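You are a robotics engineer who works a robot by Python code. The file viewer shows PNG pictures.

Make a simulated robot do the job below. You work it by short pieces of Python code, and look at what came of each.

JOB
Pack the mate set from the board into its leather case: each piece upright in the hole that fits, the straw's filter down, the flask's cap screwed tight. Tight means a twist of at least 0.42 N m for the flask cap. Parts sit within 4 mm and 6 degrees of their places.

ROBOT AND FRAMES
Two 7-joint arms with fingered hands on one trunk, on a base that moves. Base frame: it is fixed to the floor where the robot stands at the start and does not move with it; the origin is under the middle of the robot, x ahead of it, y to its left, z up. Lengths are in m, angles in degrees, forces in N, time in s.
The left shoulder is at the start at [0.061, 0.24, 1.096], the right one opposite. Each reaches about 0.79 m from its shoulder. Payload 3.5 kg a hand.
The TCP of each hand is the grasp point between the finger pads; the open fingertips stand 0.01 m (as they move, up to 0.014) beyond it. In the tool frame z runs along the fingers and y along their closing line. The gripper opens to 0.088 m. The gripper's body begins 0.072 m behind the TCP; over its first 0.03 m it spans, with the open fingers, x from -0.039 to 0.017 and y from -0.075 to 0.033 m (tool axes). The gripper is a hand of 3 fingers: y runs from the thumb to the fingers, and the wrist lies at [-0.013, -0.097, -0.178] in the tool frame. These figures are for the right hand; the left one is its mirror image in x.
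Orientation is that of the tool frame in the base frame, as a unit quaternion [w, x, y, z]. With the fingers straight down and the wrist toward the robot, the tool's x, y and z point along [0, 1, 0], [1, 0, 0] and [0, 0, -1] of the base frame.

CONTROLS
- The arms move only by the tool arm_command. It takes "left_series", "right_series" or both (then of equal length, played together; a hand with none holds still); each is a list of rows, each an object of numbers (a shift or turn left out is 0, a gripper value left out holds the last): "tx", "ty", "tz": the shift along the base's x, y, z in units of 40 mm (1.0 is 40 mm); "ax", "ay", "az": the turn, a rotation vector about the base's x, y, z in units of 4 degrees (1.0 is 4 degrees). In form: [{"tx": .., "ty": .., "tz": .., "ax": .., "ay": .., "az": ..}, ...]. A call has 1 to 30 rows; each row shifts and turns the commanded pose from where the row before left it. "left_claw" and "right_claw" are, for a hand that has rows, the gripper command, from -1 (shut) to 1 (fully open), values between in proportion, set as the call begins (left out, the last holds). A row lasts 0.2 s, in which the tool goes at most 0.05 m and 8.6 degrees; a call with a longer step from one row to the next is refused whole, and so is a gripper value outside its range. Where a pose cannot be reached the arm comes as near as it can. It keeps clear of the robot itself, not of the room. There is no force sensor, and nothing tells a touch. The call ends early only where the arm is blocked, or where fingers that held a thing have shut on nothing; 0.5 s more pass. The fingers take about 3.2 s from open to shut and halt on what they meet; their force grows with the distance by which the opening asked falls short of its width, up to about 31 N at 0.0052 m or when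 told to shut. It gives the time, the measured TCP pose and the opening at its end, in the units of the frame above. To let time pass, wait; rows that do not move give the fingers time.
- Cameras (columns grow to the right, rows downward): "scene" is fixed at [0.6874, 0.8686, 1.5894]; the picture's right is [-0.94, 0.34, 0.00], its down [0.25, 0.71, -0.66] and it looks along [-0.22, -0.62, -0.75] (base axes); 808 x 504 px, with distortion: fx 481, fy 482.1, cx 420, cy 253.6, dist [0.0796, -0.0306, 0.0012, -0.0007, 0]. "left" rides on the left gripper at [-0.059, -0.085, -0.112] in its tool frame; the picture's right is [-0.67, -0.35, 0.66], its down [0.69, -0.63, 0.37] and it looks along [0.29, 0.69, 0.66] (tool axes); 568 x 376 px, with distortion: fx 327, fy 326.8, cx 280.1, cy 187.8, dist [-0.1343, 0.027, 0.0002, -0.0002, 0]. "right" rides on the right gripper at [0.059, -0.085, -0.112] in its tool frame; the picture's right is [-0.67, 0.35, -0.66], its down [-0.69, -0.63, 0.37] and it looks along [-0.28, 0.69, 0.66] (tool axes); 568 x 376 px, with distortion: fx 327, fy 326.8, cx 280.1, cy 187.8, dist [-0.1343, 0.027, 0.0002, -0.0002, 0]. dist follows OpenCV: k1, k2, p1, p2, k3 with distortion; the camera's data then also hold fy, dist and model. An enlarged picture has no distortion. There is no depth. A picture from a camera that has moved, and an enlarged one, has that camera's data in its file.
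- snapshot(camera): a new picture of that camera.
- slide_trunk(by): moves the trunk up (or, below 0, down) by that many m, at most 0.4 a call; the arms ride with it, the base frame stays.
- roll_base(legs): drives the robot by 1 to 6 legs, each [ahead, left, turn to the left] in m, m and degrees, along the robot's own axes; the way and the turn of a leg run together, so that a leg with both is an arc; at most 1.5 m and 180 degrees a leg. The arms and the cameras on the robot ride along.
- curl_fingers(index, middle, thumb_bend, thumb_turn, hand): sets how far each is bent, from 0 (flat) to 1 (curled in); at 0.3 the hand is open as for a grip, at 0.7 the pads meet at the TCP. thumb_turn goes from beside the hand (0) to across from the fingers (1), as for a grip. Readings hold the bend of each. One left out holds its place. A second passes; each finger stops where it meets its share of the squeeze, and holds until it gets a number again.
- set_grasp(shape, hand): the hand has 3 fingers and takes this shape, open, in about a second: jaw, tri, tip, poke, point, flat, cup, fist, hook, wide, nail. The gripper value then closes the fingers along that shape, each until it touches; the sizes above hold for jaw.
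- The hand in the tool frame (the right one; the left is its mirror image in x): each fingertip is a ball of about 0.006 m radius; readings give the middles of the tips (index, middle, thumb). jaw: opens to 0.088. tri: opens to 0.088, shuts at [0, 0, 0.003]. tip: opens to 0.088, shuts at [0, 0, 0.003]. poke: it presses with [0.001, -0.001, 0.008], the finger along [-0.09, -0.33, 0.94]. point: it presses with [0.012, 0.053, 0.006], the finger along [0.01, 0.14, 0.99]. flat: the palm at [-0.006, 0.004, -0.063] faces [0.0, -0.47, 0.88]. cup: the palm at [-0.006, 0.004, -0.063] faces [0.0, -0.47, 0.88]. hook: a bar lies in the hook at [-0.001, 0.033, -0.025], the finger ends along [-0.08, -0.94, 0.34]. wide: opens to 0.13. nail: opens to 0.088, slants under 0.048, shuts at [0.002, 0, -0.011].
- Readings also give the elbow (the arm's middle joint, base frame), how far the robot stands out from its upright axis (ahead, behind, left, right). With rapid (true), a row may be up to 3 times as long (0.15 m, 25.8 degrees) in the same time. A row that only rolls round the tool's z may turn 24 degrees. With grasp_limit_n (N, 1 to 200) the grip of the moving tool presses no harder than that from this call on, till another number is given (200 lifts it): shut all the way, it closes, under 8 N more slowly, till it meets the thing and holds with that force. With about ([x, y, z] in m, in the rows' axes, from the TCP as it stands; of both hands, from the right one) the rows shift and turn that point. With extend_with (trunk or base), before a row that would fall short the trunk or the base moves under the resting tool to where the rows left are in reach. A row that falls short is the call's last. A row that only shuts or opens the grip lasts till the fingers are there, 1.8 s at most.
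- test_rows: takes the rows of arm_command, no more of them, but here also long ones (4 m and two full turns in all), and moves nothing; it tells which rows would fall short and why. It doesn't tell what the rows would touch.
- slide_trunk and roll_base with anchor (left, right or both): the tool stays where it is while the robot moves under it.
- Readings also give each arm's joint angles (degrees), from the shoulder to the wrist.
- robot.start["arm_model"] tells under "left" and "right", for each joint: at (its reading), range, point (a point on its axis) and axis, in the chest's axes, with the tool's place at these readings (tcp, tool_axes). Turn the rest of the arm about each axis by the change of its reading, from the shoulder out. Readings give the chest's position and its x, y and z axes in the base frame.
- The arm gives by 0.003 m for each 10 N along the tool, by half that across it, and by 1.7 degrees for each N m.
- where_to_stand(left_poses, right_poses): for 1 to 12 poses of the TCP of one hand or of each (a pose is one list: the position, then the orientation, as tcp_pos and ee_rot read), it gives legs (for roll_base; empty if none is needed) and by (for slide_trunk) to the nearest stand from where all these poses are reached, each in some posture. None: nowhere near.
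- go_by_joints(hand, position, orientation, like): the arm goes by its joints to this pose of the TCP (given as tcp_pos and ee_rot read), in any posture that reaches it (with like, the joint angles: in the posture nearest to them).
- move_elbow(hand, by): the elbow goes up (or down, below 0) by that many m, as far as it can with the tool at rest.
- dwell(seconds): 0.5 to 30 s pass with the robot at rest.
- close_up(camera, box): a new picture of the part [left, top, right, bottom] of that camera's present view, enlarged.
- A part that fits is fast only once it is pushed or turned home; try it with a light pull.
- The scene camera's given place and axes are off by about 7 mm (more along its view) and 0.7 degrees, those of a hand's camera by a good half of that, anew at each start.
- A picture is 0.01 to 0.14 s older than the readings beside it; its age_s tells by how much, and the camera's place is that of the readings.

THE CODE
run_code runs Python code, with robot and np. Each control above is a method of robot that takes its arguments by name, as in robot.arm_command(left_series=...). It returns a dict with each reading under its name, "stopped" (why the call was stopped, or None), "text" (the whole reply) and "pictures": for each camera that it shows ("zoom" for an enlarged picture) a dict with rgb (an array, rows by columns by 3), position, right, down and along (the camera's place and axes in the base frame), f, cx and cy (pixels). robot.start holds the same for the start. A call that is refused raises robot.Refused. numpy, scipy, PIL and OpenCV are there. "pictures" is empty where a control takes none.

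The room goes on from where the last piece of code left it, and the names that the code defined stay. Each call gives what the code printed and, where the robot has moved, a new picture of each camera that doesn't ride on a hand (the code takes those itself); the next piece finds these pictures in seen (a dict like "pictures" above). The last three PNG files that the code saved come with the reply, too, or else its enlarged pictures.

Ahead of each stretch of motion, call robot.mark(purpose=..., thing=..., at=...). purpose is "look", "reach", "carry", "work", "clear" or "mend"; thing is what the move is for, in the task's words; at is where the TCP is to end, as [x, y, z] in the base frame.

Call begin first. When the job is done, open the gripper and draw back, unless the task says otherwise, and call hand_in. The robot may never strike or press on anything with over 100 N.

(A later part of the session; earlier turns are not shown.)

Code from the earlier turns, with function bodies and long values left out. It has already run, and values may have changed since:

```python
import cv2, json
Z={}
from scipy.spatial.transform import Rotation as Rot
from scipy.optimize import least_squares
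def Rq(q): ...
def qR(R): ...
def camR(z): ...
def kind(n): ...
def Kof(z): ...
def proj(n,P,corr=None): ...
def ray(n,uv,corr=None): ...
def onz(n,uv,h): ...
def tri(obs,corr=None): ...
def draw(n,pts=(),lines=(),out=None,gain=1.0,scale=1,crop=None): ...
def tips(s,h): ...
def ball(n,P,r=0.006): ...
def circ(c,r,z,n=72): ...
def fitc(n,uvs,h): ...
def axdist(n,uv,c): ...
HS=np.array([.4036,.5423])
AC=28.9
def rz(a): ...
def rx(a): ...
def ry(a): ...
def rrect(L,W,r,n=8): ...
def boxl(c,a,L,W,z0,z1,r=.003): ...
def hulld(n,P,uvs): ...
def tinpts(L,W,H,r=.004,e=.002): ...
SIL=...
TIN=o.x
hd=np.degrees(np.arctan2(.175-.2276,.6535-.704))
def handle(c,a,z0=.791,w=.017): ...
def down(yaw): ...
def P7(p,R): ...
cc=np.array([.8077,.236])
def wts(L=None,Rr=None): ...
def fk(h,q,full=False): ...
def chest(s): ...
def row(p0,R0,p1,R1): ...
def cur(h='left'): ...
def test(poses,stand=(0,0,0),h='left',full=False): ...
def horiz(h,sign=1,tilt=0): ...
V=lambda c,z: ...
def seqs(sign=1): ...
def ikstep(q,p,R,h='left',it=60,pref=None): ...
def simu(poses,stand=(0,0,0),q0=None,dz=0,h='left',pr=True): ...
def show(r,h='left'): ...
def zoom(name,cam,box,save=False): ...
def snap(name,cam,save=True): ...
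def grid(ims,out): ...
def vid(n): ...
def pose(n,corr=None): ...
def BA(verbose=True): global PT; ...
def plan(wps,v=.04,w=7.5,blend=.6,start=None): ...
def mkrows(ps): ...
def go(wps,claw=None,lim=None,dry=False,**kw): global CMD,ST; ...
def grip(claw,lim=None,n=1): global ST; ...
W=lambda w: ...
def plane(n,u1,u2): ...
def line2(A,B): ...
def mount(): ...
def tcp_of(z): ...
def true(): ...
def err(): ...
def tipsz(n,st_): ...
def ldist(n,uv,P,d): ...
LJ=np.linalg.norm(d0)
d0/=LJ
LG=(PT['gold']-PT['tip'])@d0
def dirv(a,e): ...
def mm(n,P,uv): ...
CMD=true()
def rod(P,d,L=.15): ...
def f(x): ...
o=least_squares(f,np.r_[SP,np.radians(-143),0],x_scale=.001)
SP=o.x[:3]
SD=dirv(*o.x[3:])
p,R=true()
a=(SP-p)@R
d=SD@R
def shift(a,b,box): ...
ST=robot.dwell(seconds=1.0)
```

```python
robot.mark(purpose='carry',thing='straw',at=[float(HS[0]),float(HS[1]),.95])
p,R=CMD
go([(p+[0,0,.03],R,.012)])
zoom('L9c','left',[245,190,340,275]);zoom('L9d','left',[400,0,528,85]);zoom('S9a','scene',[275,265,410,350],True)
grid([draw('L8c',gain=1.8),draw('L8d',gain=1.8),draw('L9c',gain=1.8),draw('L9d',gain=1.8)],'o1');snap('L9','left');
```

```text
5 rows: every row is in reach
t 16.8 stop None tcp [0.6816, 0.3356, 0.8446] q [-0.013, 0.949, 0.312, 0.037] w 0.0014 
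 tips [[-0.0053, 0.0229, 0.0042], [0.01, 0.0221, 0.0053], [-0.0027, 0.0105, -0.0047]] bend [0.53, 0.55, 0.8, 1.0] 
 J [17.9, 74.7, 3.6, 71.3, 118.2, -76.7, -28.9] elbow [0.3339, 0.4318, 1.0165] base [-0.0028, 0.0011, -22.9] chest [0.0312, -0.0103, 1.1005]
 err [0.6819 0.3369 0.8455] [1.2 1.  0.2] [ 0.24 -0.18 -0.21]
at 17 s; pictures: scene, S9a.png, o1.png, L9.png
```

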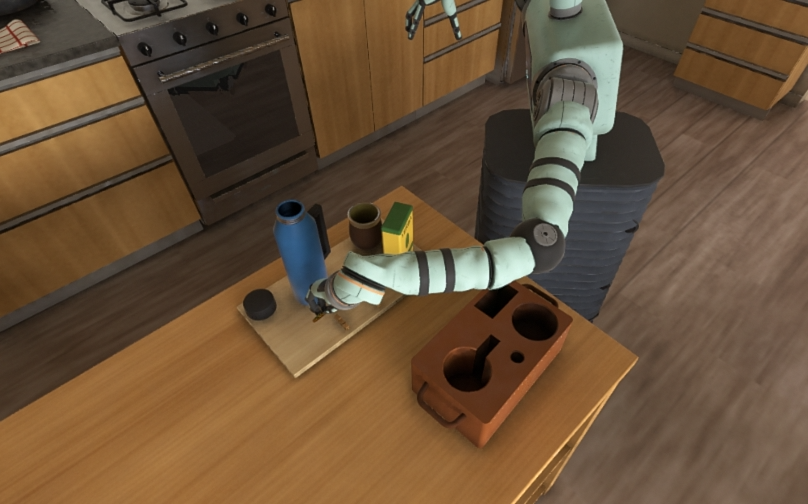

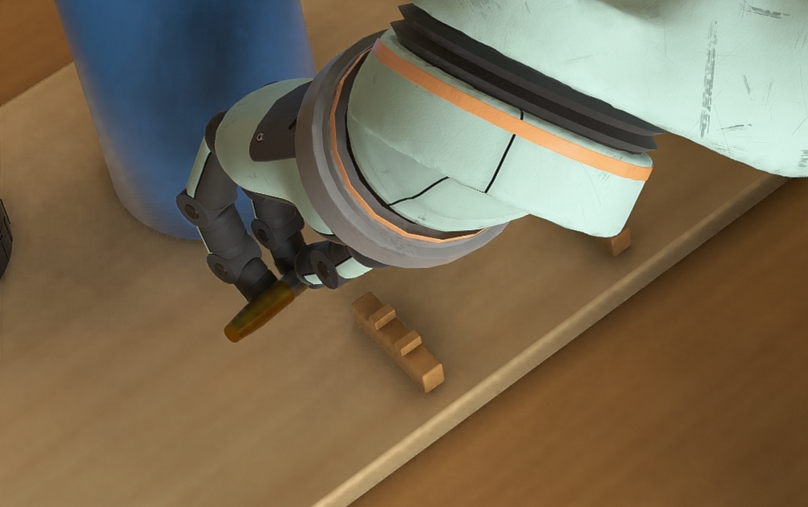

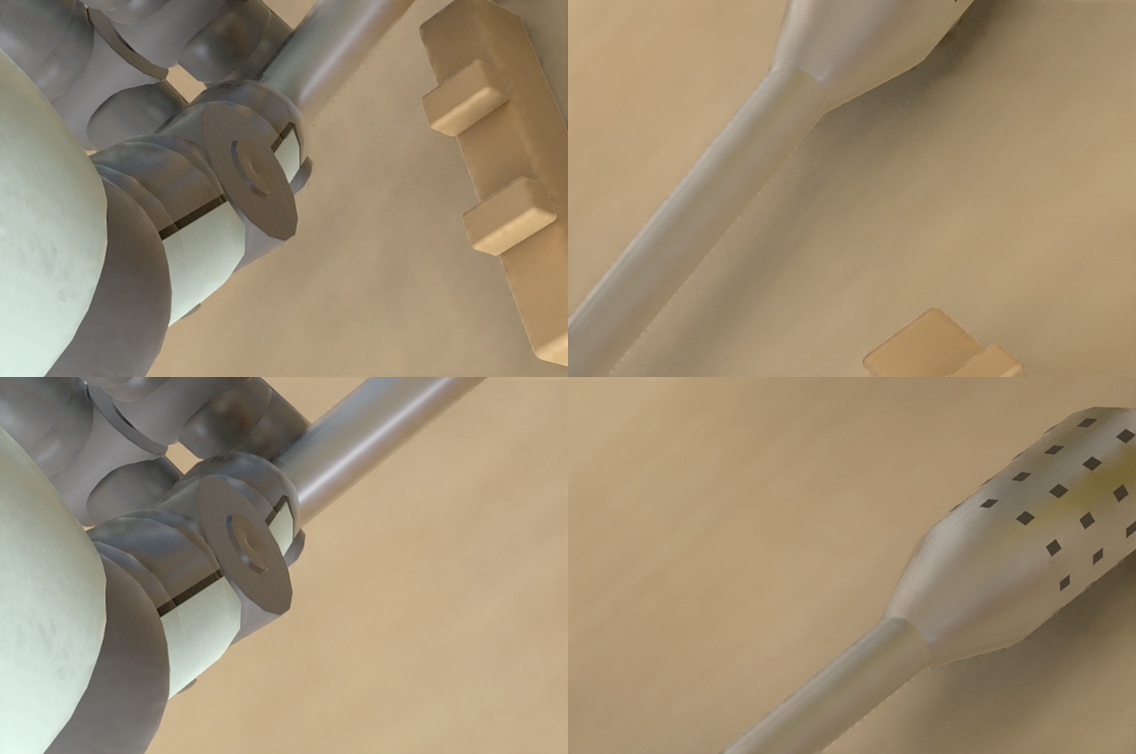

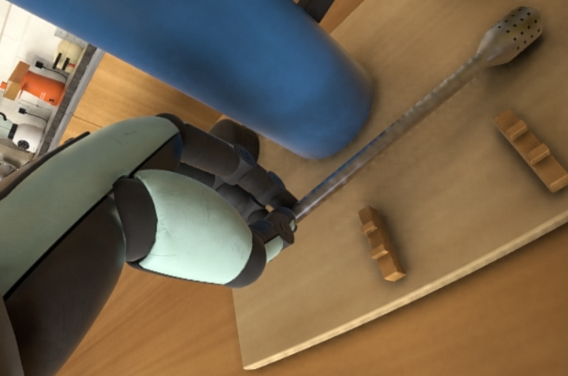

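```python
LE=.191
def f(x):
    P=x[:3];d=dirv(*x[3:5])
    return np.r_[mm('S9a',P,(231.5,333.5)),mm('S9a',P+LG*d,(286,289)),mm('L9d',P+LJ*d,(340,266)),ldist('L9c',(430,0),P,d)*1000,3*(abs(ldist('L9d',(318,241),P,d)-ldist('L9d',(362,291),P,d))*1000-8.05),((P+.183*d)[2]-.0085-.7913)*1000]
o=least_squares(f,np.r_[SP,np.radians(-135),-.2],x_scale=.001);SP=o.x[:3];SD=dirv(*o.x[3:]);print(SP,np.degrees(o.x[3:]),o.fun.round(2),SP+LE*SD)
def inhand():
    global sa,sdl
    p,R=true();sa=(SP-p)@R;sdl=SD@R;print(sa,sdl)
    for t in np.array(ST['left_fingertips']):
        k=(t-sa)@sdl;v=t-sa-k*sdl;print(round(k,4),v,round(np.linalg.norm(v),4),np.degrees(np.arctan2(v[2],v[1])).round())
inhand()
# pivot on the filter (ball of radius .009 at .182 from the tip), dragging it a little away from the tin
p0,R0=CMD;fl=sa+.182*sdl;f0=p0+R0@fl;az,el=np.degrees(o.x[3:]);ax=np.cross(SD,[0,0,-1.]);ax/=np.linalg.norm(ax)
def piv(t,elev=72,dyaw=-25,drag=(.03,.035)):
    R=rz(dyaw*t)@Rot.from_rotvec(ax*np.radians((elev+el)*t)).as_matrix()@R0
    return f0+t*np.array([*drag,0])-R@fl,R
W1=[piv(t) for t in np.linspace(.125,1,8)]
for p,R in W1: print(p,'cam',(p+R@[-.059,-.085,-.112]).round(3),'wrist',(p+R@[.013,-.097,-.178]).round(3),'knuckle',(p+R@[0,.05,-.03]).round(3))
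def upright(h):
    x=-sdl;z=np.array([0,0,1.])-x*x[2];z/=np.linalg.norm(z);Ml=np.c_[x,np.cross(z,x),z];return horiz(h,-1)@Ml.T
def sat(c,zend,R): return V(c,zend)-R@(sa+LE*sdl),R
for hh in(10,20,30,40):
    W2=[sat((.58,.34),.88,upright(hh)),sat((.48,.47),.92,upright(hh)),sat(HS,.90,upright(hh)),sat(HS,.79,upright(hh))]
    print(hh,test(W1+W2));p,R=W2[-1];print(p,'cam',(p+R@[-.059,-.085,-.112]).round(3),'wrist',(p+R@[.013,-.097,-.178]).round(3))
    if hh==20: simu(W1[1::2]+W2)
```

```text
[0.7132 0.3452 0.8542] [-139.1993  -17.2832] [ 0.56 -0.32 -0.45  0.69  0.16  0.05 -0.52  0.45  0.07] [0.5752 0.226  0.7975]
[ 0.0307  0.012  -0.0064] [-0.9724  0.0724  0.2217]
0.0381 [0.0011 0.0081 0.0021] 0.0085 15.0
0.0234 [0.0021 0.0084 0.0065] 0.0108 38.0
0.0327 [-0.0016 -0.0039 -0.0056] 0.007 -125.0
[0.6851 0.3308 0.8622] cam [0.572 0.357 0.962] wrist [0.615 0.399 1.04 ] knuckle [0.708 0.286 0.891]
[0.6871 0.3249 0.8783] cam [0.567 0.351 0.968] wrist [0.603 0.384 1.053] knuckle [0.705 0.277 0.906]
[0.6867 0.3184 0.8932] cam [0.559 0.346 0.973] wrist [0.588 0.372 1.063] knuckle [0.699 0.268 0.919]
[0.6839 0.3119 0.9069] cam [0.55  0.342 0.974] wrist [0.571 0.361 1.069] knuckle [0.691 0.259 0.931]
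[0.6789 0.3057 0.919 ] cam [0.541 0.34  0.974] wrist [0.552 0.353 1.07 ] knuckle [0.681 0.251 0.94 ]
[0.6718 0.3001 0.9294] cam [0.53  0.339 0.971] wrist [0.532 0.348 1.069] knuckle [0.668 0.245 0.948]
[0.6628 0.2955 0.938 ] cam [0.52  0.341 0.965] wrist [0.511 0.346 1.063] knuckle [0.654 0.24  0.954]
[0.6522 0.2922 0.9447] cam [0.51  0.345 0.957] wrist [0.489 0.347 1.053] knuckle [0.639 0.237 0.957]
10 every row is in reach
[0.4007 0.5563 0.9506] cam [0.266 0.623 0.924] wrist [0.218 0.621 1.01 ]
20 every row is in reach
[0.3984 0.5556 0.9506] cam [0.254 0.598 0.924] wrist [0.207 0.588 1.01 ]
    [ 14.  76.   8.  82. 109. -71. -32.] err 0.000 elbow [0.32 0.44 1.02] wrist [0.6  0.38 1.05]
    [  6.  76.  16.  93.  98. -65. -36.] err 0.000 elbow [0.3  0.45 1.02] wrist [0.57 0.36 1.07]
    [ -2.  71.  24. 105.  88. -59. -42.] err 0.000 elbow [0.27 0.46 1.01] wrist [0.53 0.35 1.07]
    [ -8.  63.  31. 114.  80. -53. -55.] err 0.000 elbow [0.24 0.46 0.97] wrist [0.49 0.35 1.05]
    [-23.  51.  57. 130.  80. -52. -63.] err 0.000 elbow [0.15 0.46 0.96] wrist [0.38 0.39 1.1 ]
    [-34.  40.  84. 119. 123. -68. -91.] err 0.000 elbow [0.07 0.45 0.96] wrist [0.28 0.52 1.14]
    [ -33.   33.   94.  107.  140.  -87. -100.] err 0.000 elbow [0.04 0.43 0.94] wrist [0.21 0.59 1.12]
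    [ -22.   22.   89.  105.  135.  -95. -110.] err 0.000 elbow [0.06 0.38 0.88] wrist [0.21 0.59 1.01]
30 every row is in reach
[0.3961 0.5545 0.9506] cam [0.247 0.571 0.924] wrist [0.202 0.553 1.01 ]
40 every row is in reach
[0.3941 0.553  0.9506] cam [0.244 0.544 0.924] wrist [0.203 0.518 1.01 ]
at 17 s; pictures: scene
```

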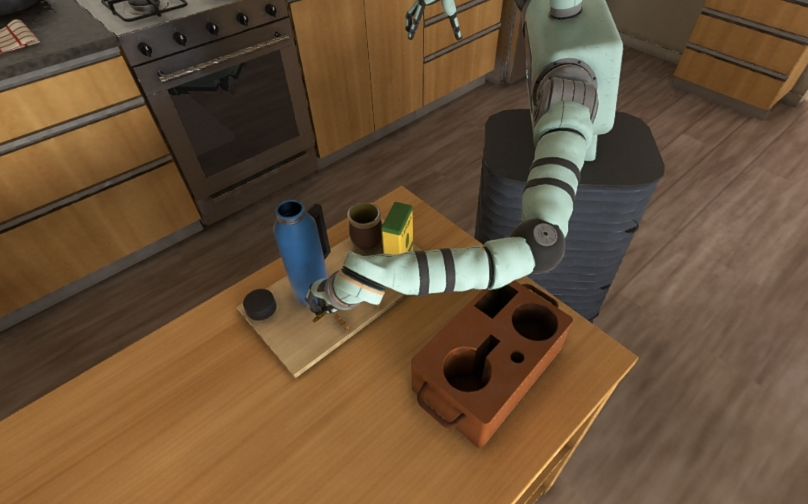

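```python
p,R=true()
def ontool(n,uv,x,p,R):
    o_,d=ray(n,uv);o_=(o_-p)@R;d=d@R;return o_+d*(x-o_[0])/d[0]
for nm,uv,x in[('DIP',(220,270),.018),('PIP',(192,208),.02),('MCP',(220,130),.017),('iDIP',(262,233),.001),('thIP',(325,266),.005)]: print(nm,ontool('S9a',uv,x,p,R))
p1,R1=tcp_of(Z['L1'])
for nm,uv,x in[('DIP',(175,389),.018),('PIP',(175,323),.02),('MCP',(265,218),.017),('iPIP',(238,299),-.005),('thIP',(520,368),.007),('thMP',(496,275),-.003),('thbase',(472,222),-.003),('flange',(545,110),.013)]: print(nm,ontool('S1h',uv,x,p1,R1))
```

```text
DIP [ 0.018   0.0289 -0.0115]
PIP [ 0.02    0.0343 -0.0395]
MCP [ 0.017   0.0189 -0.0832]
iDIP [ 0.001   0.0268 -0.0144]
thIP [ 0.005  -0.0044 -0.0254]
DIP [ 0.018   0.0532 -0.0136]
PIP [ 0.02    0.0511 -0.0389]
MCP [ 0.017   0.0247 -0.0736]
iPIP [-0.005   0.0373 -0.0284]
thIP [ 0.007  -0.044  -0.0181]
thMP [-0.003  -0.0363 -0.0427]
thbase [-0.003  -0.0295 -0.0604]
flange [ 0.013  -0.0493 -0.1087]
at 17 s; pictures: none, as the robot has not moved
```

```python
cf=PT['neck'][:2].copy();cg=np.array([.5615,.1287])
def spheres(yf,yt):
    S=[(-.005,yf,.003,.006),(.009,yf,.003,.006),(-.008,yf*.85+.012,-.012,.009),(.011,yf*.85+.012,-.012,.009),(-.011,yf*.5+.026,-.037,.011),(.014,yf*.5+.026,-.037,.011),(-.011,yf*.25+.024,-.056,.009),(.014,yf*.25+.024,-.056,.009),(-.011,.022,-.076,.012),(.014,.022,-.076,.012),
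    (.005,-.005,-.085,.026),(.01,-.03,-.1,.028),(.013,-.055,-.122,.042),(.013,-.075,-.15,.045),(.013,-.097,-.178,.05),(0,yt,.002,.007),(0,yt*.75-.01,-.02,.01),(0,yt*.35-.02,-.043,.012),(-.003,-.028,-.065,.016),(-.059,-.085,-.112,.03)]
    return np.array(S)
def dcyl(P,c,r,z1): return np.hypot(np.maximum(np.linalg.norm(P[:,:2]-c[:2],axis=1)-r,0),np.maximum(P[:,2]-z1,0))
def dbox(P,c,a,L,W_,z1):
    Q=(P-V(c,0))@rz(a);return np.linalg.norm(np.maximum(np.c_[abs(Q[:,0])-L/2,abs(Q[:,1])-W_/2,P[:,2]-z1],0),axis=1)
def flaskobs(c,a): return lambda P:np.minimum.reduce([dcyl(P,c,.0375,.99),dcyl(P,c,.025,1.025),dbox(P,c+rz(a)[:2,0]*.055,a,.04,.015,.976)])
OB={'flask':flaskobs(cf,hd),'tin':lambda P:dbox(P,TIN,TIN[2],.08,.04,.932),'gourd':lambda P:dcyl(P,cg,.038,.883),'case':lambda P:dbox(P,(.425,.4998),AC,.258,.16,.881),'cap':lambda P:dcyl(P,cc,.03,.819)}
def clear(ps,yf,yt,skip=(),extra=None):
    S=spheres(yf,yt) if extra is None else np.array(extra);out={}
    for k,fn in OB.items():
        if k in skip: continue
        out[k]=round(float(min((fn(p+S[:,:3]@R.T)-S[:,3]).min() for p,R in [x[:2] for x in ps])),3)
    return out
def piv(t,elev,dyaw,mid,drag):
    R=rz(dyaw*t+mid*np.sin(np.pi*t))@Rot.from_rotvec(ax*np.radians((elev+el)*t)).as_matrix()@R0
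    return f0+t*np.array([*drag,0])-R@fl,R
print(f0,clear([CMD],.023,.01))
for prm in[(72,0,10,(0,0)),(72,0,15,(0.01,.02)),(72,10,10,(0.01,.02)),(72,-10,20,(0.01,.025)),(65,0,15,(0.015,.025)),(72,0,15,(0.02,.028)),(72,-10,20,(0.025,.03))]:
    W1=[piv(t,*prm) for t in np.linspace(.05,1,20)];print(prm,clear(W1,.023,.01),clear(W1[-1:],.023,.01),test(W1))
```

```text
[0.5808 0.23   0.8007] {'flask': 0.023, 'tin': 0.098, 'gourd': 0.165, 'case': 0.103, 'cap': 0.097}
(72, 0, 10, (0, 0)) {'flask': 0.024, 'tin': 0.028, 'gourd': 0.081, 'case': 0.105, 'cap': 0.104} {'flask': 0.037, 'tin': 0.03, 'gourd': 0.081, 'case': 0.134, 'cap': 0.191} every row is in reach
(72, 0, 15, (0.01, 0.02)) {'flask': 0.027, 'tin': 0.029, 'gourd': 0.097, 'case': 0.104, 'cap': 0.106} {'flask': 0.034, 'tin': 0.034, 'gourd': 0.097, 'case': 0.122, 'cap': 0.186} every row is in reach
(72, 10, 10, (0.01, 0.02)) {'flask': 0.026, 'tin': 0.024, 'gourd': 0.098, 'case': 0.104, 'cap': 0.105} {'flask': 0.038, 'tin': 0.024, 'gourd': 0.098, 'case': 0.138, 'cap': 0.19} every row is in reach
(72, -10, 20, (0.01, 0.025)) {'flask': 0.027, 'tin': 0.034, 'gourd': 0.098, 'case': 0.104, 'cap': 0.107} {'flask': 0.031, 'tin': 0.036, 'gourd': 0.098, 'case': 0.106, 'cap': 0.183} every row is in reach
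(65, 0, 15, (0.015, 0.025)) {'flask': 0.024, 'tin': 0.034, 'gourd': 0.115, 'case': 0.103, 'cap': 0.106} {'flask': 0.024, 'tin': 0.035, 'gourd': 0.115, 'case': 0.122, 'cap': 0.172} every row is in reach
(72, 0, 15, (0.02, 0.028)) {'flask': 0.025, 'tin': 0.028, 'gourd': 0.105, 'case': 0.104, 'cap': 0.106} {'flask': 0.029, 'tin': 0.031, 'gourd': 0.105, 'case': 0.121, 'cap': 0.18} every row is in reach
(72, -10, 20, (0.025, 0.03)) {'flask': 0.018, 'tin': 0.032, 'gourd': 0.106, 'case': 0.104, 'cap': 0.106} {'flask': 0.021, 'tin': 0.041, 'gourd': 0.106, 'case': 0.108, 'cap': 0.172} every row is in reach
at 17 s; pictures: scene
```

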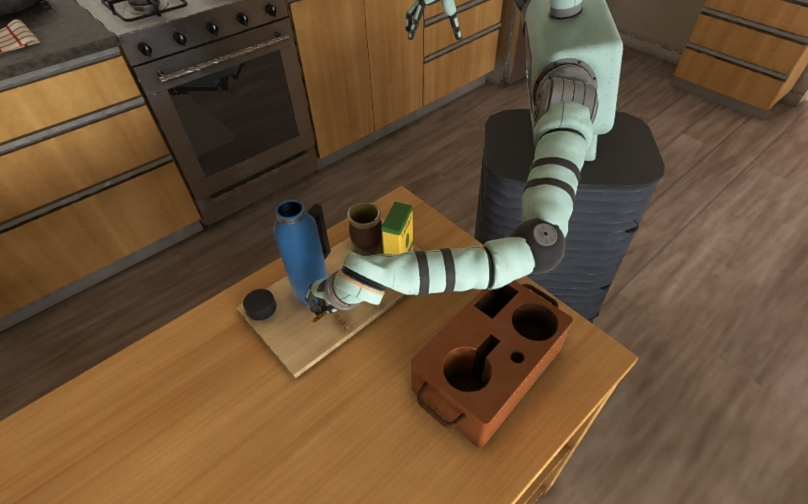

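```python
W1=[piv(t,74,-5,12,(0,0)) for t in np.linspace(.1,1,10)]
W1=[(p+[0,0,.002*t**3],R) for (p,R),t in zip(W1,np.linspace(.1,1,10))]
c=clear(W1,.023,.01);print(c)
if min(c.values())>.018:
    go(W1,w=5)
    zoom('L10c','left',[245,190,340,275]);zoom('L10d','left',[430,0,568,100]);zoom('S10a','scene',[290,170,440,320],True)
    grid([draw('L9c',gain=1.8),draw('L9',gain=1.8)[list(range(376))+[375]],draw('L10c',gain=1.8),snap('L10','left',False)['rgb'][list(range(376))+[375]]],'o1')
```

```text
{'flask': 0.023, 'tin': 0.029, 'gourd': 0.079, 'case': 0.108, 'cap': 0.111}
15 rows: every row is in reach
t 20.1 stop None tcp [0.6043, 0.2655, 0.9475] q [-0.173, 0.828, 0.236, 0.477] w 0.0015 
 tips [[-0.0053, 0.0229, 0.0042], [0.0099, 0.0224, 0.0044], [-0.0027, 0.0105, -0.0047]] bend [0.53, 0.54, 0.8, 1.0] 
 J [-17.5, 78.3, 23.2, 133.5, 40.2, -65.5, 12.1] elbow [0.247, 0.4809, 1.0512] base [-0.0028, 0.0011, -22.9] chest [0.0298, -0.0103, 1.101]
 err [0.6051 0.2679 0.9486] [-1.2  1.1  0.4] [ 0.08 -0.11  0.3 ]
at 20 s; pictures: scene, S10a.png, o1.png
```

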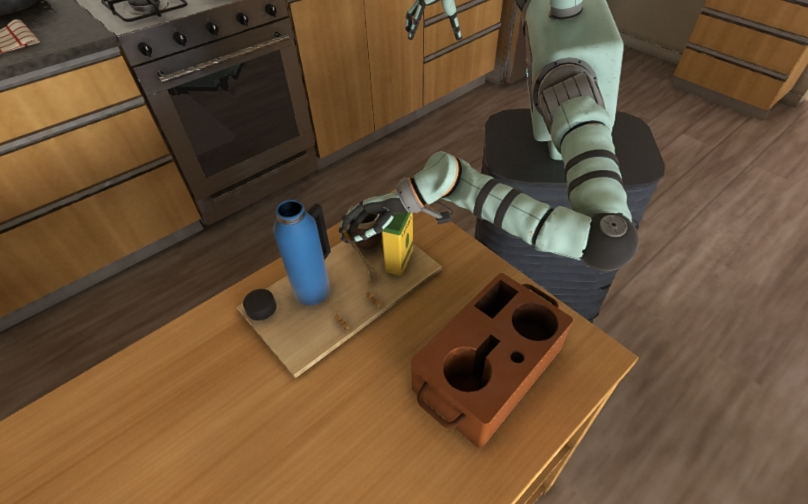

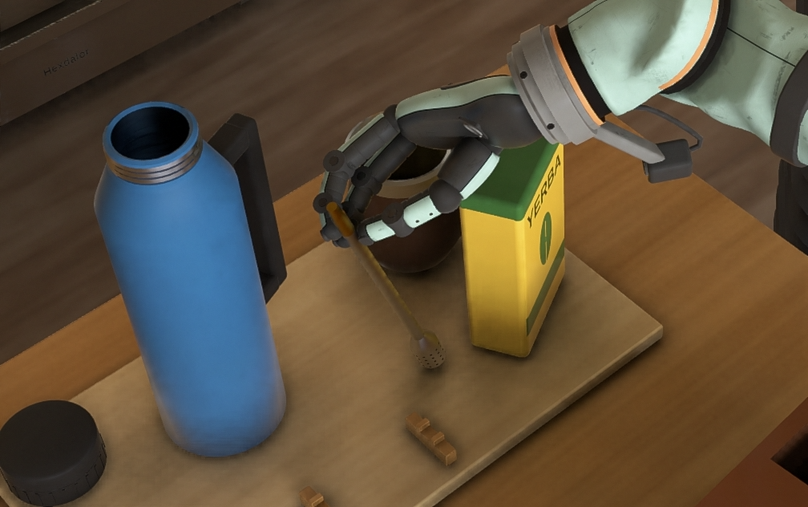

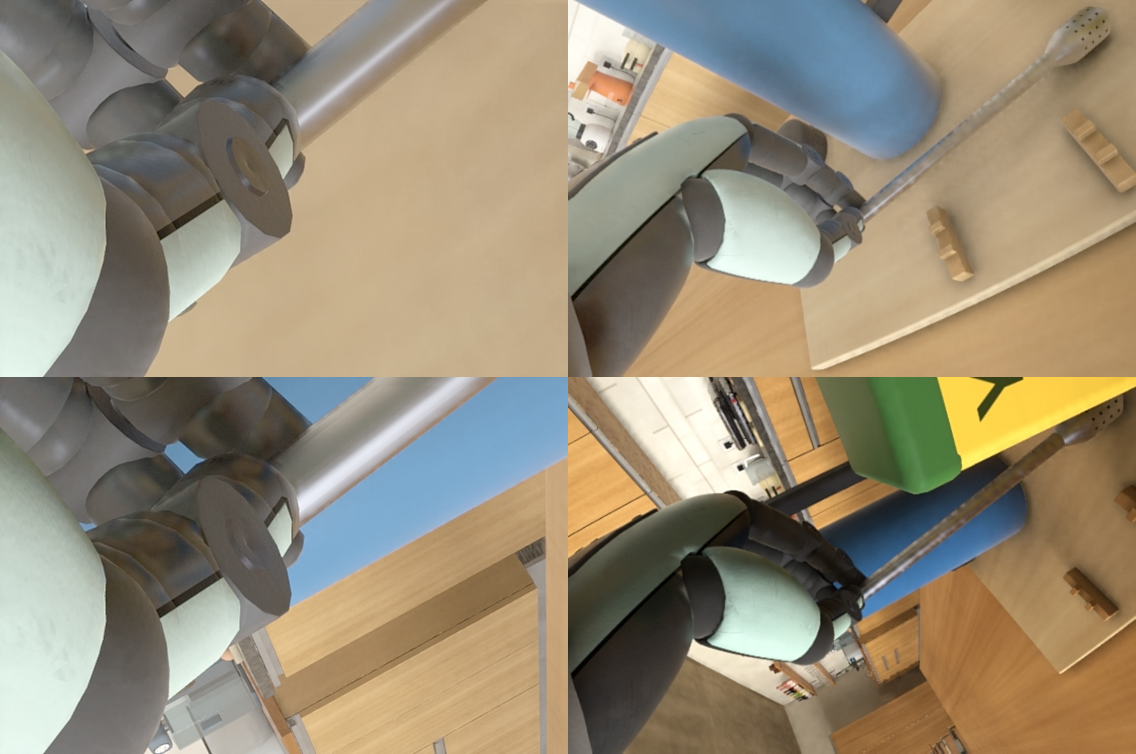

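```python
ZT=.8804
HF=fitc('Sc2',[(224,250),(345,134),(493,262),(360,378),(262,166)],ZT-.003)[0][:2];HG=fitc('Sc1',[(346,320),(460,235),(598,350),(495,441)],ZT-.003)[0][:2]
HS=(fitc('Sc2',[(601,178),(640,142),(686,182),(647,217)],ZT)[0][:2]+fitc('Sc2',[(606,181),(639,152),(677,185),(644,214)],ZT-.003)[0][:2])/2;HT=np.mean([PT[k] for k in 'ABCD'],0)[:2];print(HF,HG,HS,HT)
U=upright(28);Rm_=Rot.from_matrix([CMD[1],U]).mean().as_matrix()
W2=[sat((.57,.26),.87,Rm_),sat((.50,.38),.915,U),sat(HS,.915,U),(*sat(HS,.895,U),.02)]
ps=plan(W2,v=.03);c=clear(ps,.023,.01);c2=clear(ps,0,0,extra=[(*(sa+t*sdl),.009) for t in(.08,.12,.16,.182)]);print(c,c2)
if min(c.values())>.018 and min(c2.values())>.01:
    go(W2,v=.03,w=5)
    zoom('L11d','left',[430,0,568,100],True);zoom('S11a','scene',[460,265,610,375],True);snap('L11','left')
```

```text
[0.4918 0.5364] [0.3431 0.4882] [0.4041 0.5425] [0.3863 0.4234]
{'flask': 0.039, 'tin': 0.035, 'gourd': 0.079, 'case': 0.126, 'cap': 0.195} {'flask': 0.056, 'tin': 0.021, 'gourd': 0.056, 'case': 0.014, 'cap': 0.179}
18 rows: every row is in reach
t 24.0 stop None tcp [0.3951, 0.5553, 1.0555] q [-0.175, 0.764, 0.162, 0.599] w 0.0015 
 tips [[-0.0053, 0.0229, 0.0042], [0.0099, 0.0224, 0.0044], [-0.0027, 0.0119, -0.006]] bend [0.53, 0.54, 0.8, 1.0] 
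 J [-44.8, 28.9, 87.8, 115.1, 133.7, -65.2, -105.2] elbow [-0.0109, 0.4242, 0.9755] base [-0.0028, 0.0011, -22.9] chest [0.0293, -0.0114, 1.1002]
 err [0.3959 0.5546 1.0547] [-1.1 -0.3 -1. ] [ 0.15 -0.    0.24]
at 24 s; pictures: scene, L11d.png, S11a.png, L11.png
```

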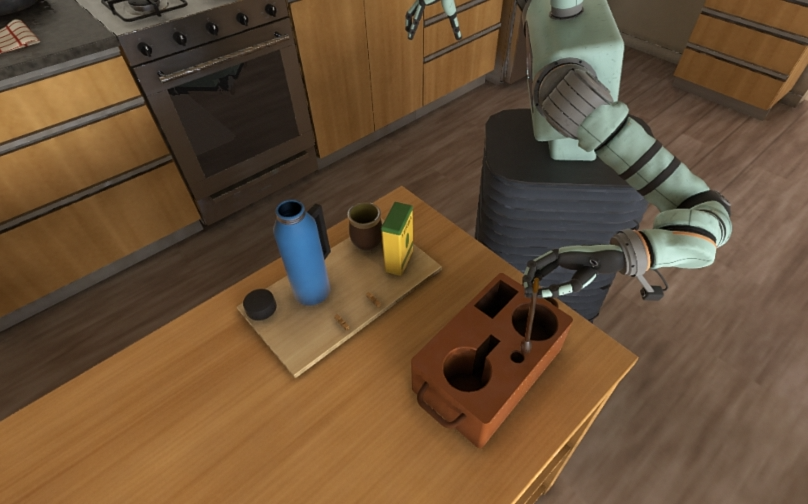

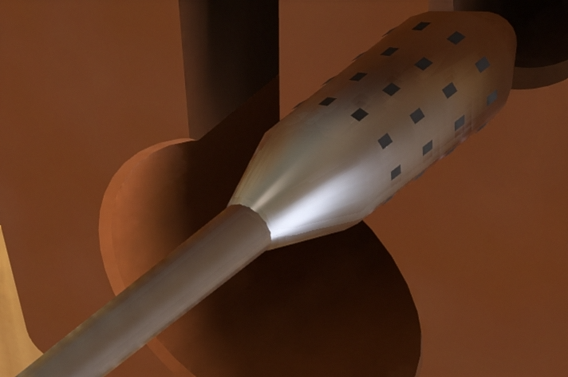

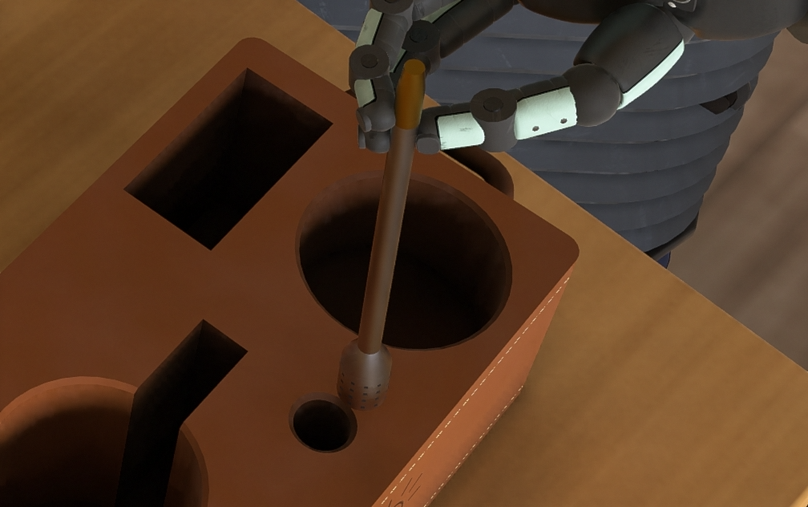

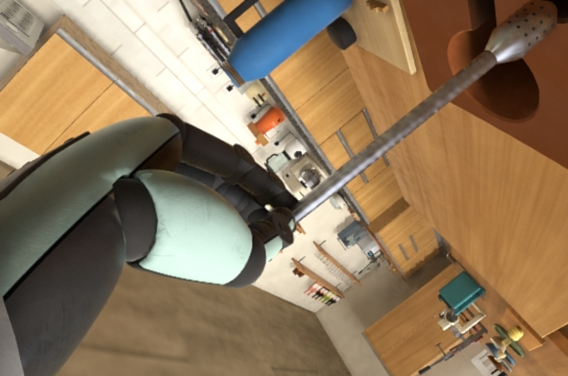

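```python
zoom('L11c','left',[245,190,340,275])
def f(x):
    P=x[:3];d=np.r_[x[3:5],-1];d/=np.linalg.norm(d)
    return np.r_[mm('S11a',P,(415,66)),mm('S11a',P+LG*d,(407.5,120)),mm('S11a',P+LJ*d,(370,345)),mm('L11d',P+LJ*d,(248,228)),ldist('L11d',(56,376),P,d)*1000,ldist('L11',(300,210),P,d)*1000,ldist('S11a',(363.5,385),P,d)*1000]
o=least_squares(f,np.r_[HS,1.08,0,0],x_scale=.001);SP=o.x[:3];SD=np.r_[o.x[3:],-1];SD/=np.linalg.norm(SD);print(SP,np.degrees(o.x[3:]),o.fun.round(2),SP+LE*SD,HS)
inhand()
LL=rod(SP,SD,LE)+[circ(HS,.0124,ZT),circ(HF,.0409,ZT),circ(SP+.182*SD,.0087,(SP+.182*SD)[2])]
grid([draw('L11c',[],LL,gain=1.8),draw('L11d',[SP+LJ*SD],LL,gain=1.8)],'o1');draw('S11a',[SP+LJ*SD],LL,'o2',1.8);
```

```text
[0.4078 0.5409 1.0856] [-4.2689  1.5918] [ 0.11  0.42 -0.14 -0.49 -0.01 -0.1   0.03 -0.05  0.29 -0.09  0.04] [0.3936 0.5462 0.8952] [0.4041 0.5425]
[ 0.0323  0.0153 -0.0029] [-0.9855  0.0159  0.1688]
0.0384 [0.0002 0.007  0.0006] 0.007 5.0
0.0234 [0.0007 0.0067 0.0034] 0.0076 26.0
0.0339 [-0.0016 -0.0039 -0.0088] 0.0098 -114.0
at 24 s; pictures: o1.png, o2.png
```

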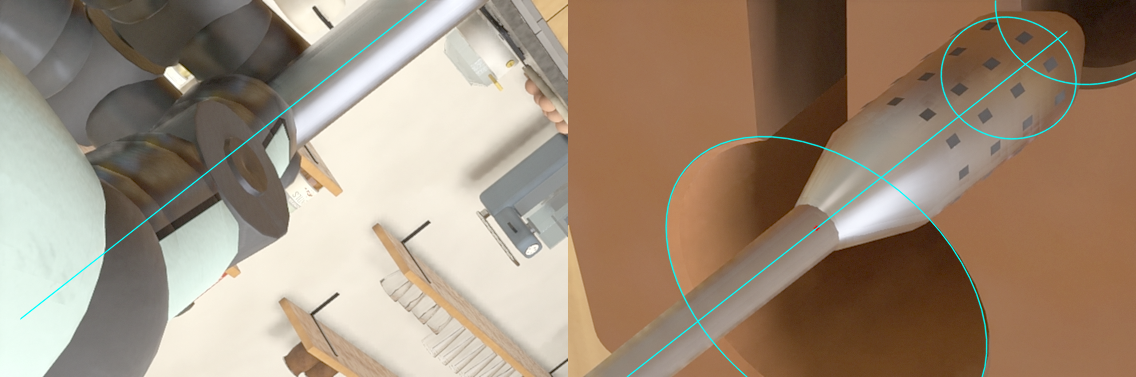

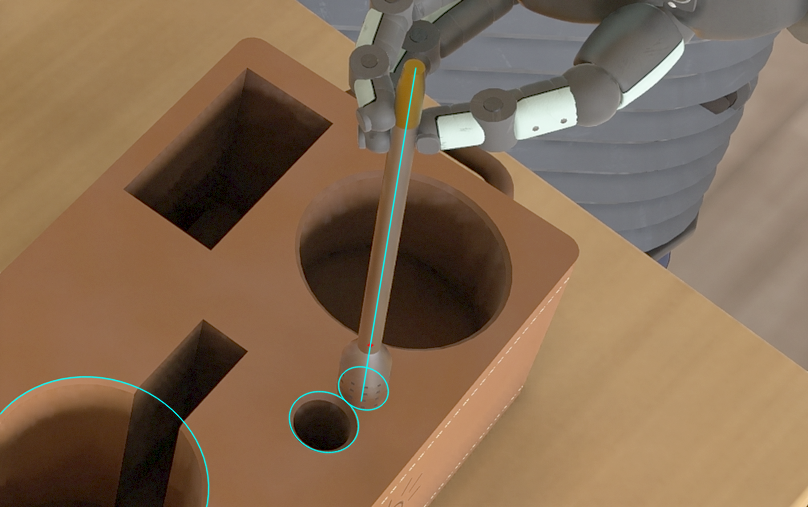

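```python
U=upright(28)
go([sat(HS,.890,U),sat(HS,.881,U)],v=.008,w=3)
def strawpic(i):
    global SP,SD
    zoom(f'L{i}d','left',[430,0,568,100]);zoom(f'S{i}a','scene',[460,280,600,375])
    p,R=true();SP=p+R@sa;SD=R@sdl;print(SP,SP+LE*SD)
    LL=rod(SP,SD,LE)+[circ(HS,.0124,ZT),circ(SP+.182*SD,.0087,(SP+.182*SD)[2])]
    draw(f'L{i}d',[SP+LJ*SD],LL,'o1',1.8);draw(f'S{i}a',[SP,SP+LJ*SD],LL,'o2',1.8)
strawpic(12)
```

```text
5 rows: every row is in reach
t 25.2 stop None tcp [0.3945, 0.5558, 1.0397] q [-0.164, 0.742, 0.179, 0.624] w 0.0014 
 tips [[-0.0053, 0.0229, 0.0042], [0.0099, 0.0224, 0.0044], [-0.0027, 0.0119, -0.006]] bend [0.53, 0.54, 0.8, 1.0] 
 J [-39.9, 25.0, 86.8, 115.2, 133.6, -64.8, -109.2] elbow [-0.0086, 0.4046, 0.9452] base [-0.0028, 0.0011, -22.9] chest [0.0293, -0.0114, 1.1002]
 err [0.3943 0.5561 1.0396] [-0.1  0.8 -0.3] [ 0.2  -0.02  0.21]
[0.404  0.5432 1.0716] [0.4041 0.5439 0.8806]
at 25 s; pictures: scene, o1.png, o2.png
```

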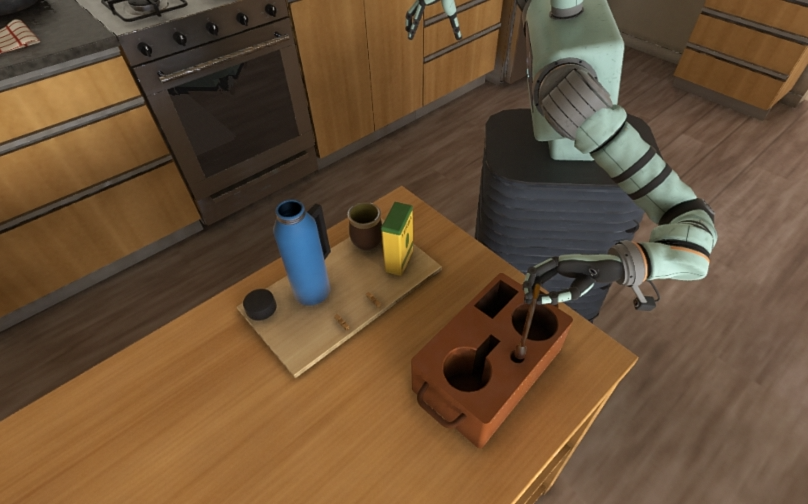

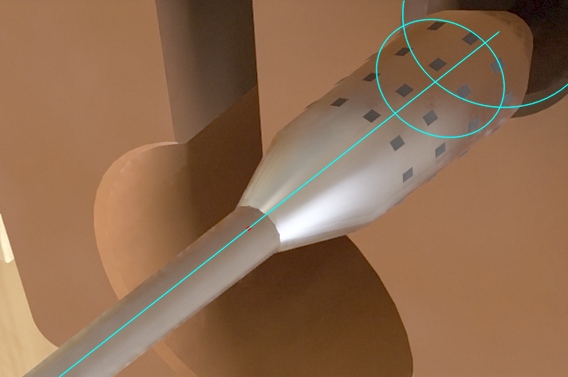

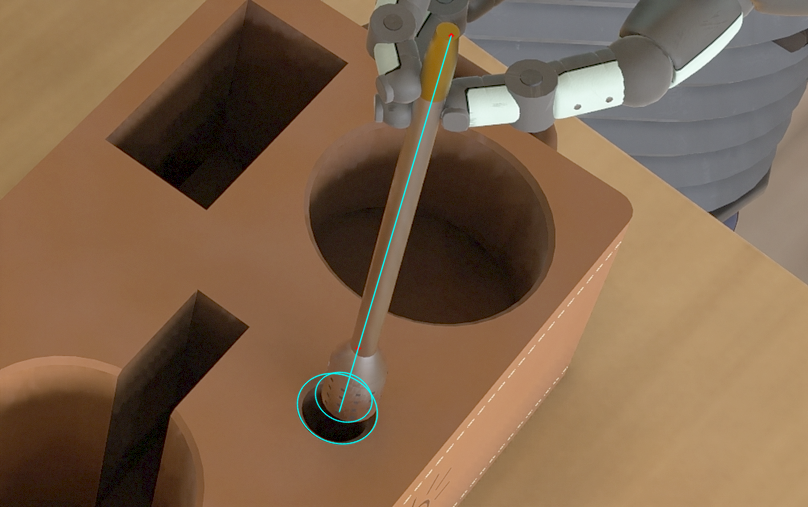

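```python
c_=HS+[.0006,-.001]
go([(*sat(c_,.868,U),.006),(*sat(c_,.81,U),.015),(*sat(c_,.7915,U),.006)])
strawpic(13)
```

```text
12 rows: every row is in reach
t 27.9 stop None tcp [0.3948, 0.5538, 0.9498] q [-0.164, 0.742, 0.179, 0.624] w 0.0014 
 tips [[-0.0053, 0.0229, 0.0042], [0.0099, 0.0224, 0.0044], [-0.0027, 0.0119, -0.006]] bend [0.53, 0.54, 0.8, 1.0] 
 J [-31.4, 16.5, 80.7, 111.9, 130.8, -68.7, -120.4] elbow [0.0066, 0.3669, 0.892] base [-0.0028, 0.0011, -22.9] chest [0.0293, -0.0115, 1.1002]
 err [0.3941 0.5542 0.9499] [-0.9 -0.1 -0.5] [ 0.23 -0.05  0.14]
[0.4038 0.5413 0.982 ] [0.4039 0.542  0.791 ]
at 28 s; pictures: scene, o1.png, o2.png
```

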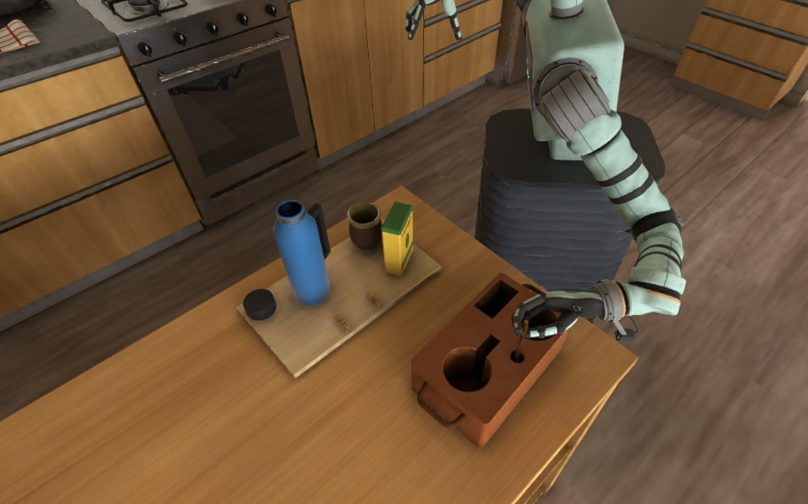

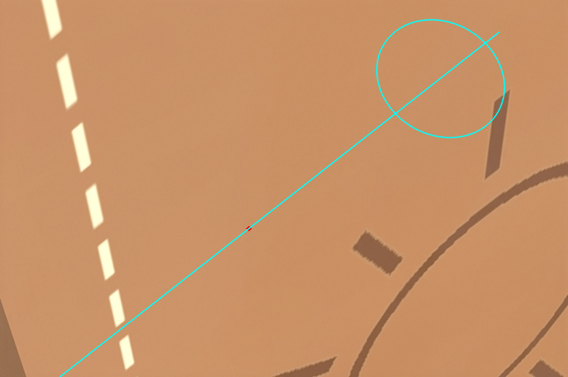

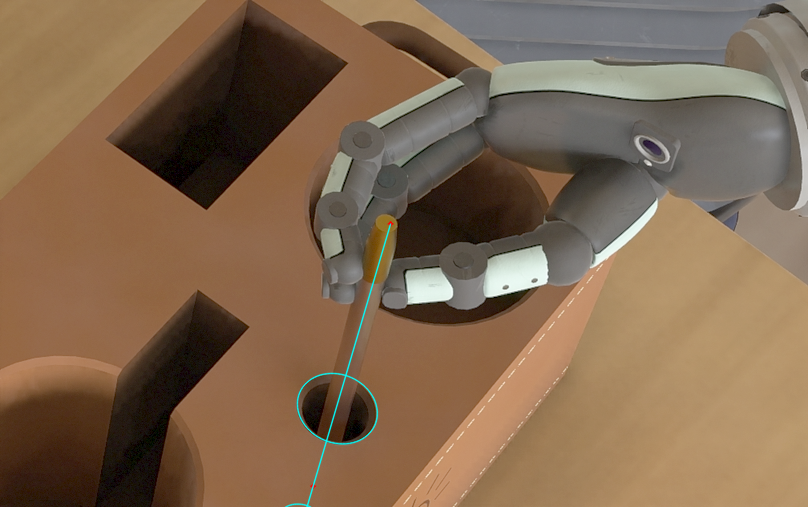

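```python
robot.mark(purpose='clear',thing='straw',at=[float(v) for v in CMD[0]+[0,0,.08]])
ST=robot.curl_fingers(index=.42,middle=.42,thumb_bend=.45,hand='left');show(ST)
zoom('S14a','scene',[460,280,600,375],True);zoom('L14a','left',[230,110,430,290],True);
```

```text
t 29.2 stop None tcp [0.3948, 0.5538, 0.95] q [-0.164, 0.742, 0.179, 0.624] w 0.0538 
 tips [[-0.005, 0.0374, 0.0038], [0.0092, 0.0369, 0.0038], [0.006, -0.0321, 0.0026]] bend [0.41, 0.42, 0.44, 1.0] 
 J [-31.5, 16.5, 80.7, 111.9, 130.8, -68.7, -120.3] elbow [0.0066, 0.3669, 0.892] base [-0.0028, 0.0011, -22.9] chest [0.0293, -0.0116, 1.1002]
at 29 s; pictures: scene, S14a.png, L14a.png
```

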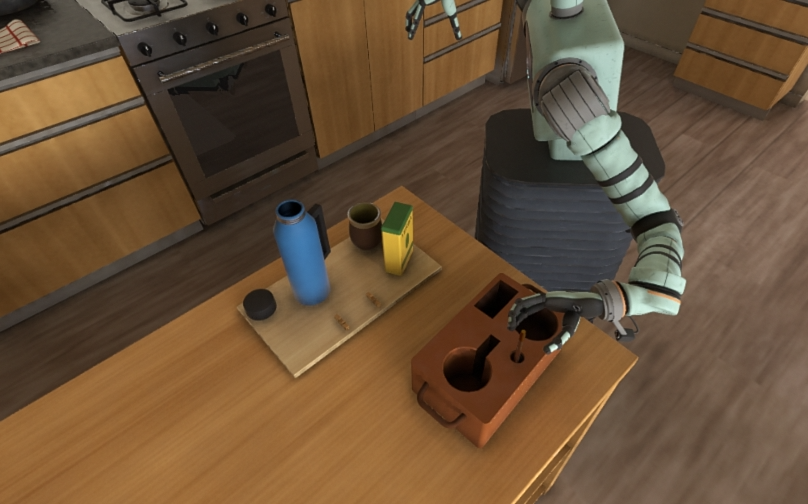

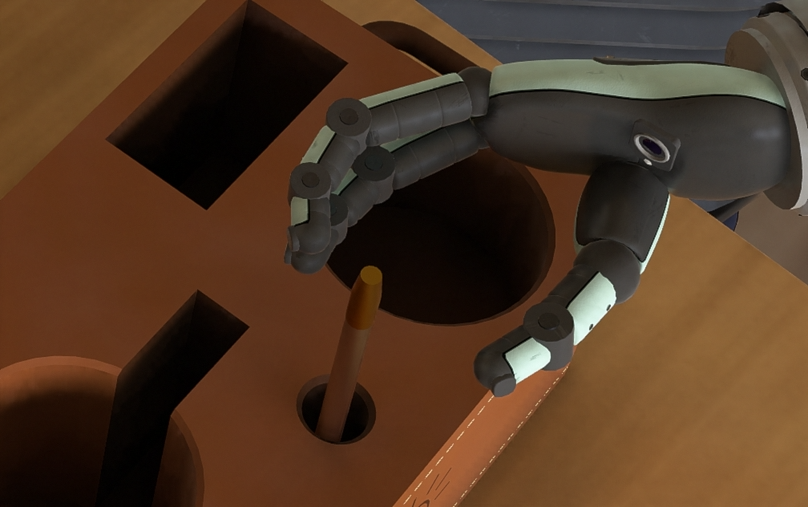

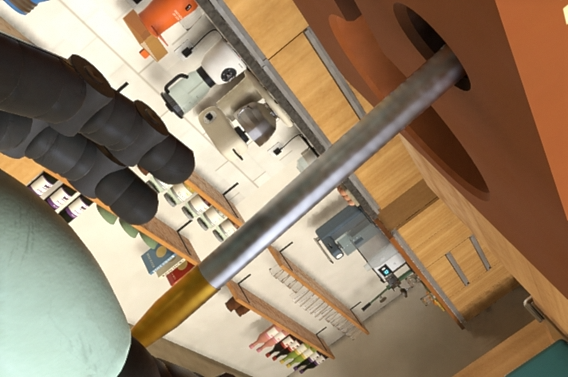

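```python
def f(x):
    P=x[:3];d=np.r_[x[3:5],-1];d/=np.linalg.norm(d)
    return np.r_[mm('S14a',P,(371,274)),mm('S14a',P+LG*d,(360,319)),mm('L14a',P+LG*d,(208,277)),ldist('L14a',(449,67),P,d)*1000,ldist('S14a',(330,432),P,d)*1000]
o=least_squares(f,np.r_[HS,.98,0,0],x_scale=.001);SP=o.x[:3];SD=np.r_[o.x[3:],-1];SD/=np.linalg.norm(SD);print(SP,np.degrees(o.x[3:]),o.fun.round(2),SP+LE*SD,HS)
SIL['L1c']=[(220,61),(340,68),(152,145),(230,208),(345,204),(400,146)]
def f(x): return np.r_[np.concatenate([hulld(n,np.vstack([tinpts(x[3]-.001,x[4]-.001,x[5]-.005),tinpts(x[3],x[4],.014)+[0,0,x[5]-.014]])@rz(x[2]).T+[x[0],x[1],.7913],u) for n,u in SIL.items()])]
o=least_squares(f,TIN[:6],x_scale=[.001,.001,1,.001,.001,.001],loss='soft_l1',f_scale=.5); print(o.x,o.fun.round(1)); TIN=np.r_[o.x,.7913]
RIM={'Sb1':[(190,128),(280,65),(367,120),(278,186)],'Rg':[(236,75),(285,34),(385,125),(335,178)],'L1b':[(49,195),(195,69),(284,135),(100,105),(250,85),(60,155)]}
o=least_squares(lambda x:np.concatenate([hulld(n,circ(x,x[3],x[2]),u) for n,u in RIM.items()]),[*cg,.882,.035],x_scale=.001);print(o.x,o.fun.round(1));cg=o.x[:2]
for n,uv in[('Sb1',(198,170)),('Sb1',(196,200)),('Sb1',(200,245)),('Rg',(190,110)),('Rg',(215,85)),('Rg',(335,195)),('L1b',(300,152)),('L1b',(325,185)),('L1b',(340,215)),('L1b',(105,285)),('L1b',(140,322))]: print('g',n,uv,axdist(n,uv,cg))
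```

```text
[0.415 0.553 0.978] [-3.6022 -2.8486] [-0.02  0.38  0.03 -0.68  0.19  0.02  0.13  0.03] [0.403  0.5435 0.7876] [0.4041 0.5425]
[ 0.5105  0.2079 53.2892  0.0798  0.0396  0.1412] [-0.2 -0.   0.1  0.2  0.2  0.3  0.3 -0.1 -1.4 -0.1 -0.5 -1.2 -0.4  2.2 -0.4 -1.4  0.8  0.3  0.2 -1.   0.3  0.7 -0.1  0.7 -2.9  0.4 -0.4 -0.1 -0.2]
[0.5617 0.129  0.8828 0.035 ] [ 0.1  0.5  0.6 -0.5  0.2 -0.4 -0.   1.3  0.5  0.3 -1.1 -0.2 -0.6 -0.2]
g Sb1 (198, 170) (0.0341, 0.8644)
g Sb1 (196, 200) (0.0367, 0.8478)
g Sb1 (200, 245) (0.038, 0.8215)
g Rg (190, 110) (0.0375, 0.824)
g Rg (215, 85) (0.0361, 0.8503)
g Rg (335, 195) (-0.036, 0.849)
g L1b (300, 152) (-0.035, 0.8585)
g L1b (325, 185) (-0.0369, 0.834)
g L1b (340, 215) (-0.0368, 0.8108)
g L1b (105, 285) (0.0363, 0.8521)
g L1b (140, 322) (0.037, 0.8167)
at 29 s; pictures: none, as the robot has not moved
```

```python
def dseg(P,a,b,r):
    t=np.clip((P-a)@(b-a)/((b-a)@(b-a)),0,1);return np.linalg.norm(P-a-t[:,None]*(b-a),axis=1)-r
STR=(SP.copy(),SP+LE*SD);OB['straw']=lambda P:dseg(P,*STR,.004)
p,R=CMD;Rt=down(TIN[2]-90)
W3=[(p+[-.015,-.008,.075],R,.03),(V(TIN,1.0)+[-.01,.02,0],Rt),(V(TIN,.95),Rt,.025)]
ps=plan(W3);c=clear(ps,.04,-.04);print(c);simu([x[:2] for x in W3])
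if min(c.values())>.012:
    robot.mark(purpose='reach',thing='yerba tin',at=[float(TIN[0]),float(TIN[1]),.911])
    go(W3,claw=W(.066))
    def tinl(): return boxl(TIN[:2],TIN[2],TIN[3],TIN[4],TIN[6],TIN[6]+TIN[5],.004)
    snap('L15','left',False);zoom('S15','scene',[330,170,470,285]);draw('L15',[],tinl(),'o1',1.3,2);draw('S15',[tipsz('L15',ST)],tinl(),'o2',1.3)
```

```text
{'flask': 0.082, 'tin': 0.019, 'gourd': 0.06, 'case': 0.047, 'cap': 0.26, 'straw': 0.021}
    [ -35.   21.   89.  117.  133.  -71. -107.] err 0.000 elbow [-0.    0.39  0.92] wrist [0.18 0.55 1.07]
    [-36.  85.  61. 128. 115. -77.  35.] err 0.000 elbow [0.23 0.49 1.12] wrist [0.43 0.3  1.18]
    [-32.  87.  47. 129. 102. -67.  37.] err 0.000 elbow [0.24 0.48 1.11] wrist [0.44 0.28 1.13]
18 rows: every row is in reach
t 33.0 stop None tcp [0.5095, 0.2097, 0.9494] q [-0.005, 0.894, 0.449, 0.001] w 0.0678 
 tips [[-0.0045, 0.0382, 0.0033], [0.0091, 0.0378, 0.0032], [0.001, -0.0386, 0.0025]] bend [0.4, 0.4, 0.39, 0.98] 
 J [-47.5, 91.4, 58.2, 129.3, 101.6, -59.7, 35.7] elbow [0.2383, 0.4827, 1.1459] base [-0.0028, 0.0011, -22.9] chest [0.0317, -0.0112, 1.099]
 err [0.5102 0.2096 0.9494] [-0.3  1.7 -0.6] [0.46 0.19 0.01]
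at 33 s; pictures: scene, o1.png, o2.png
```

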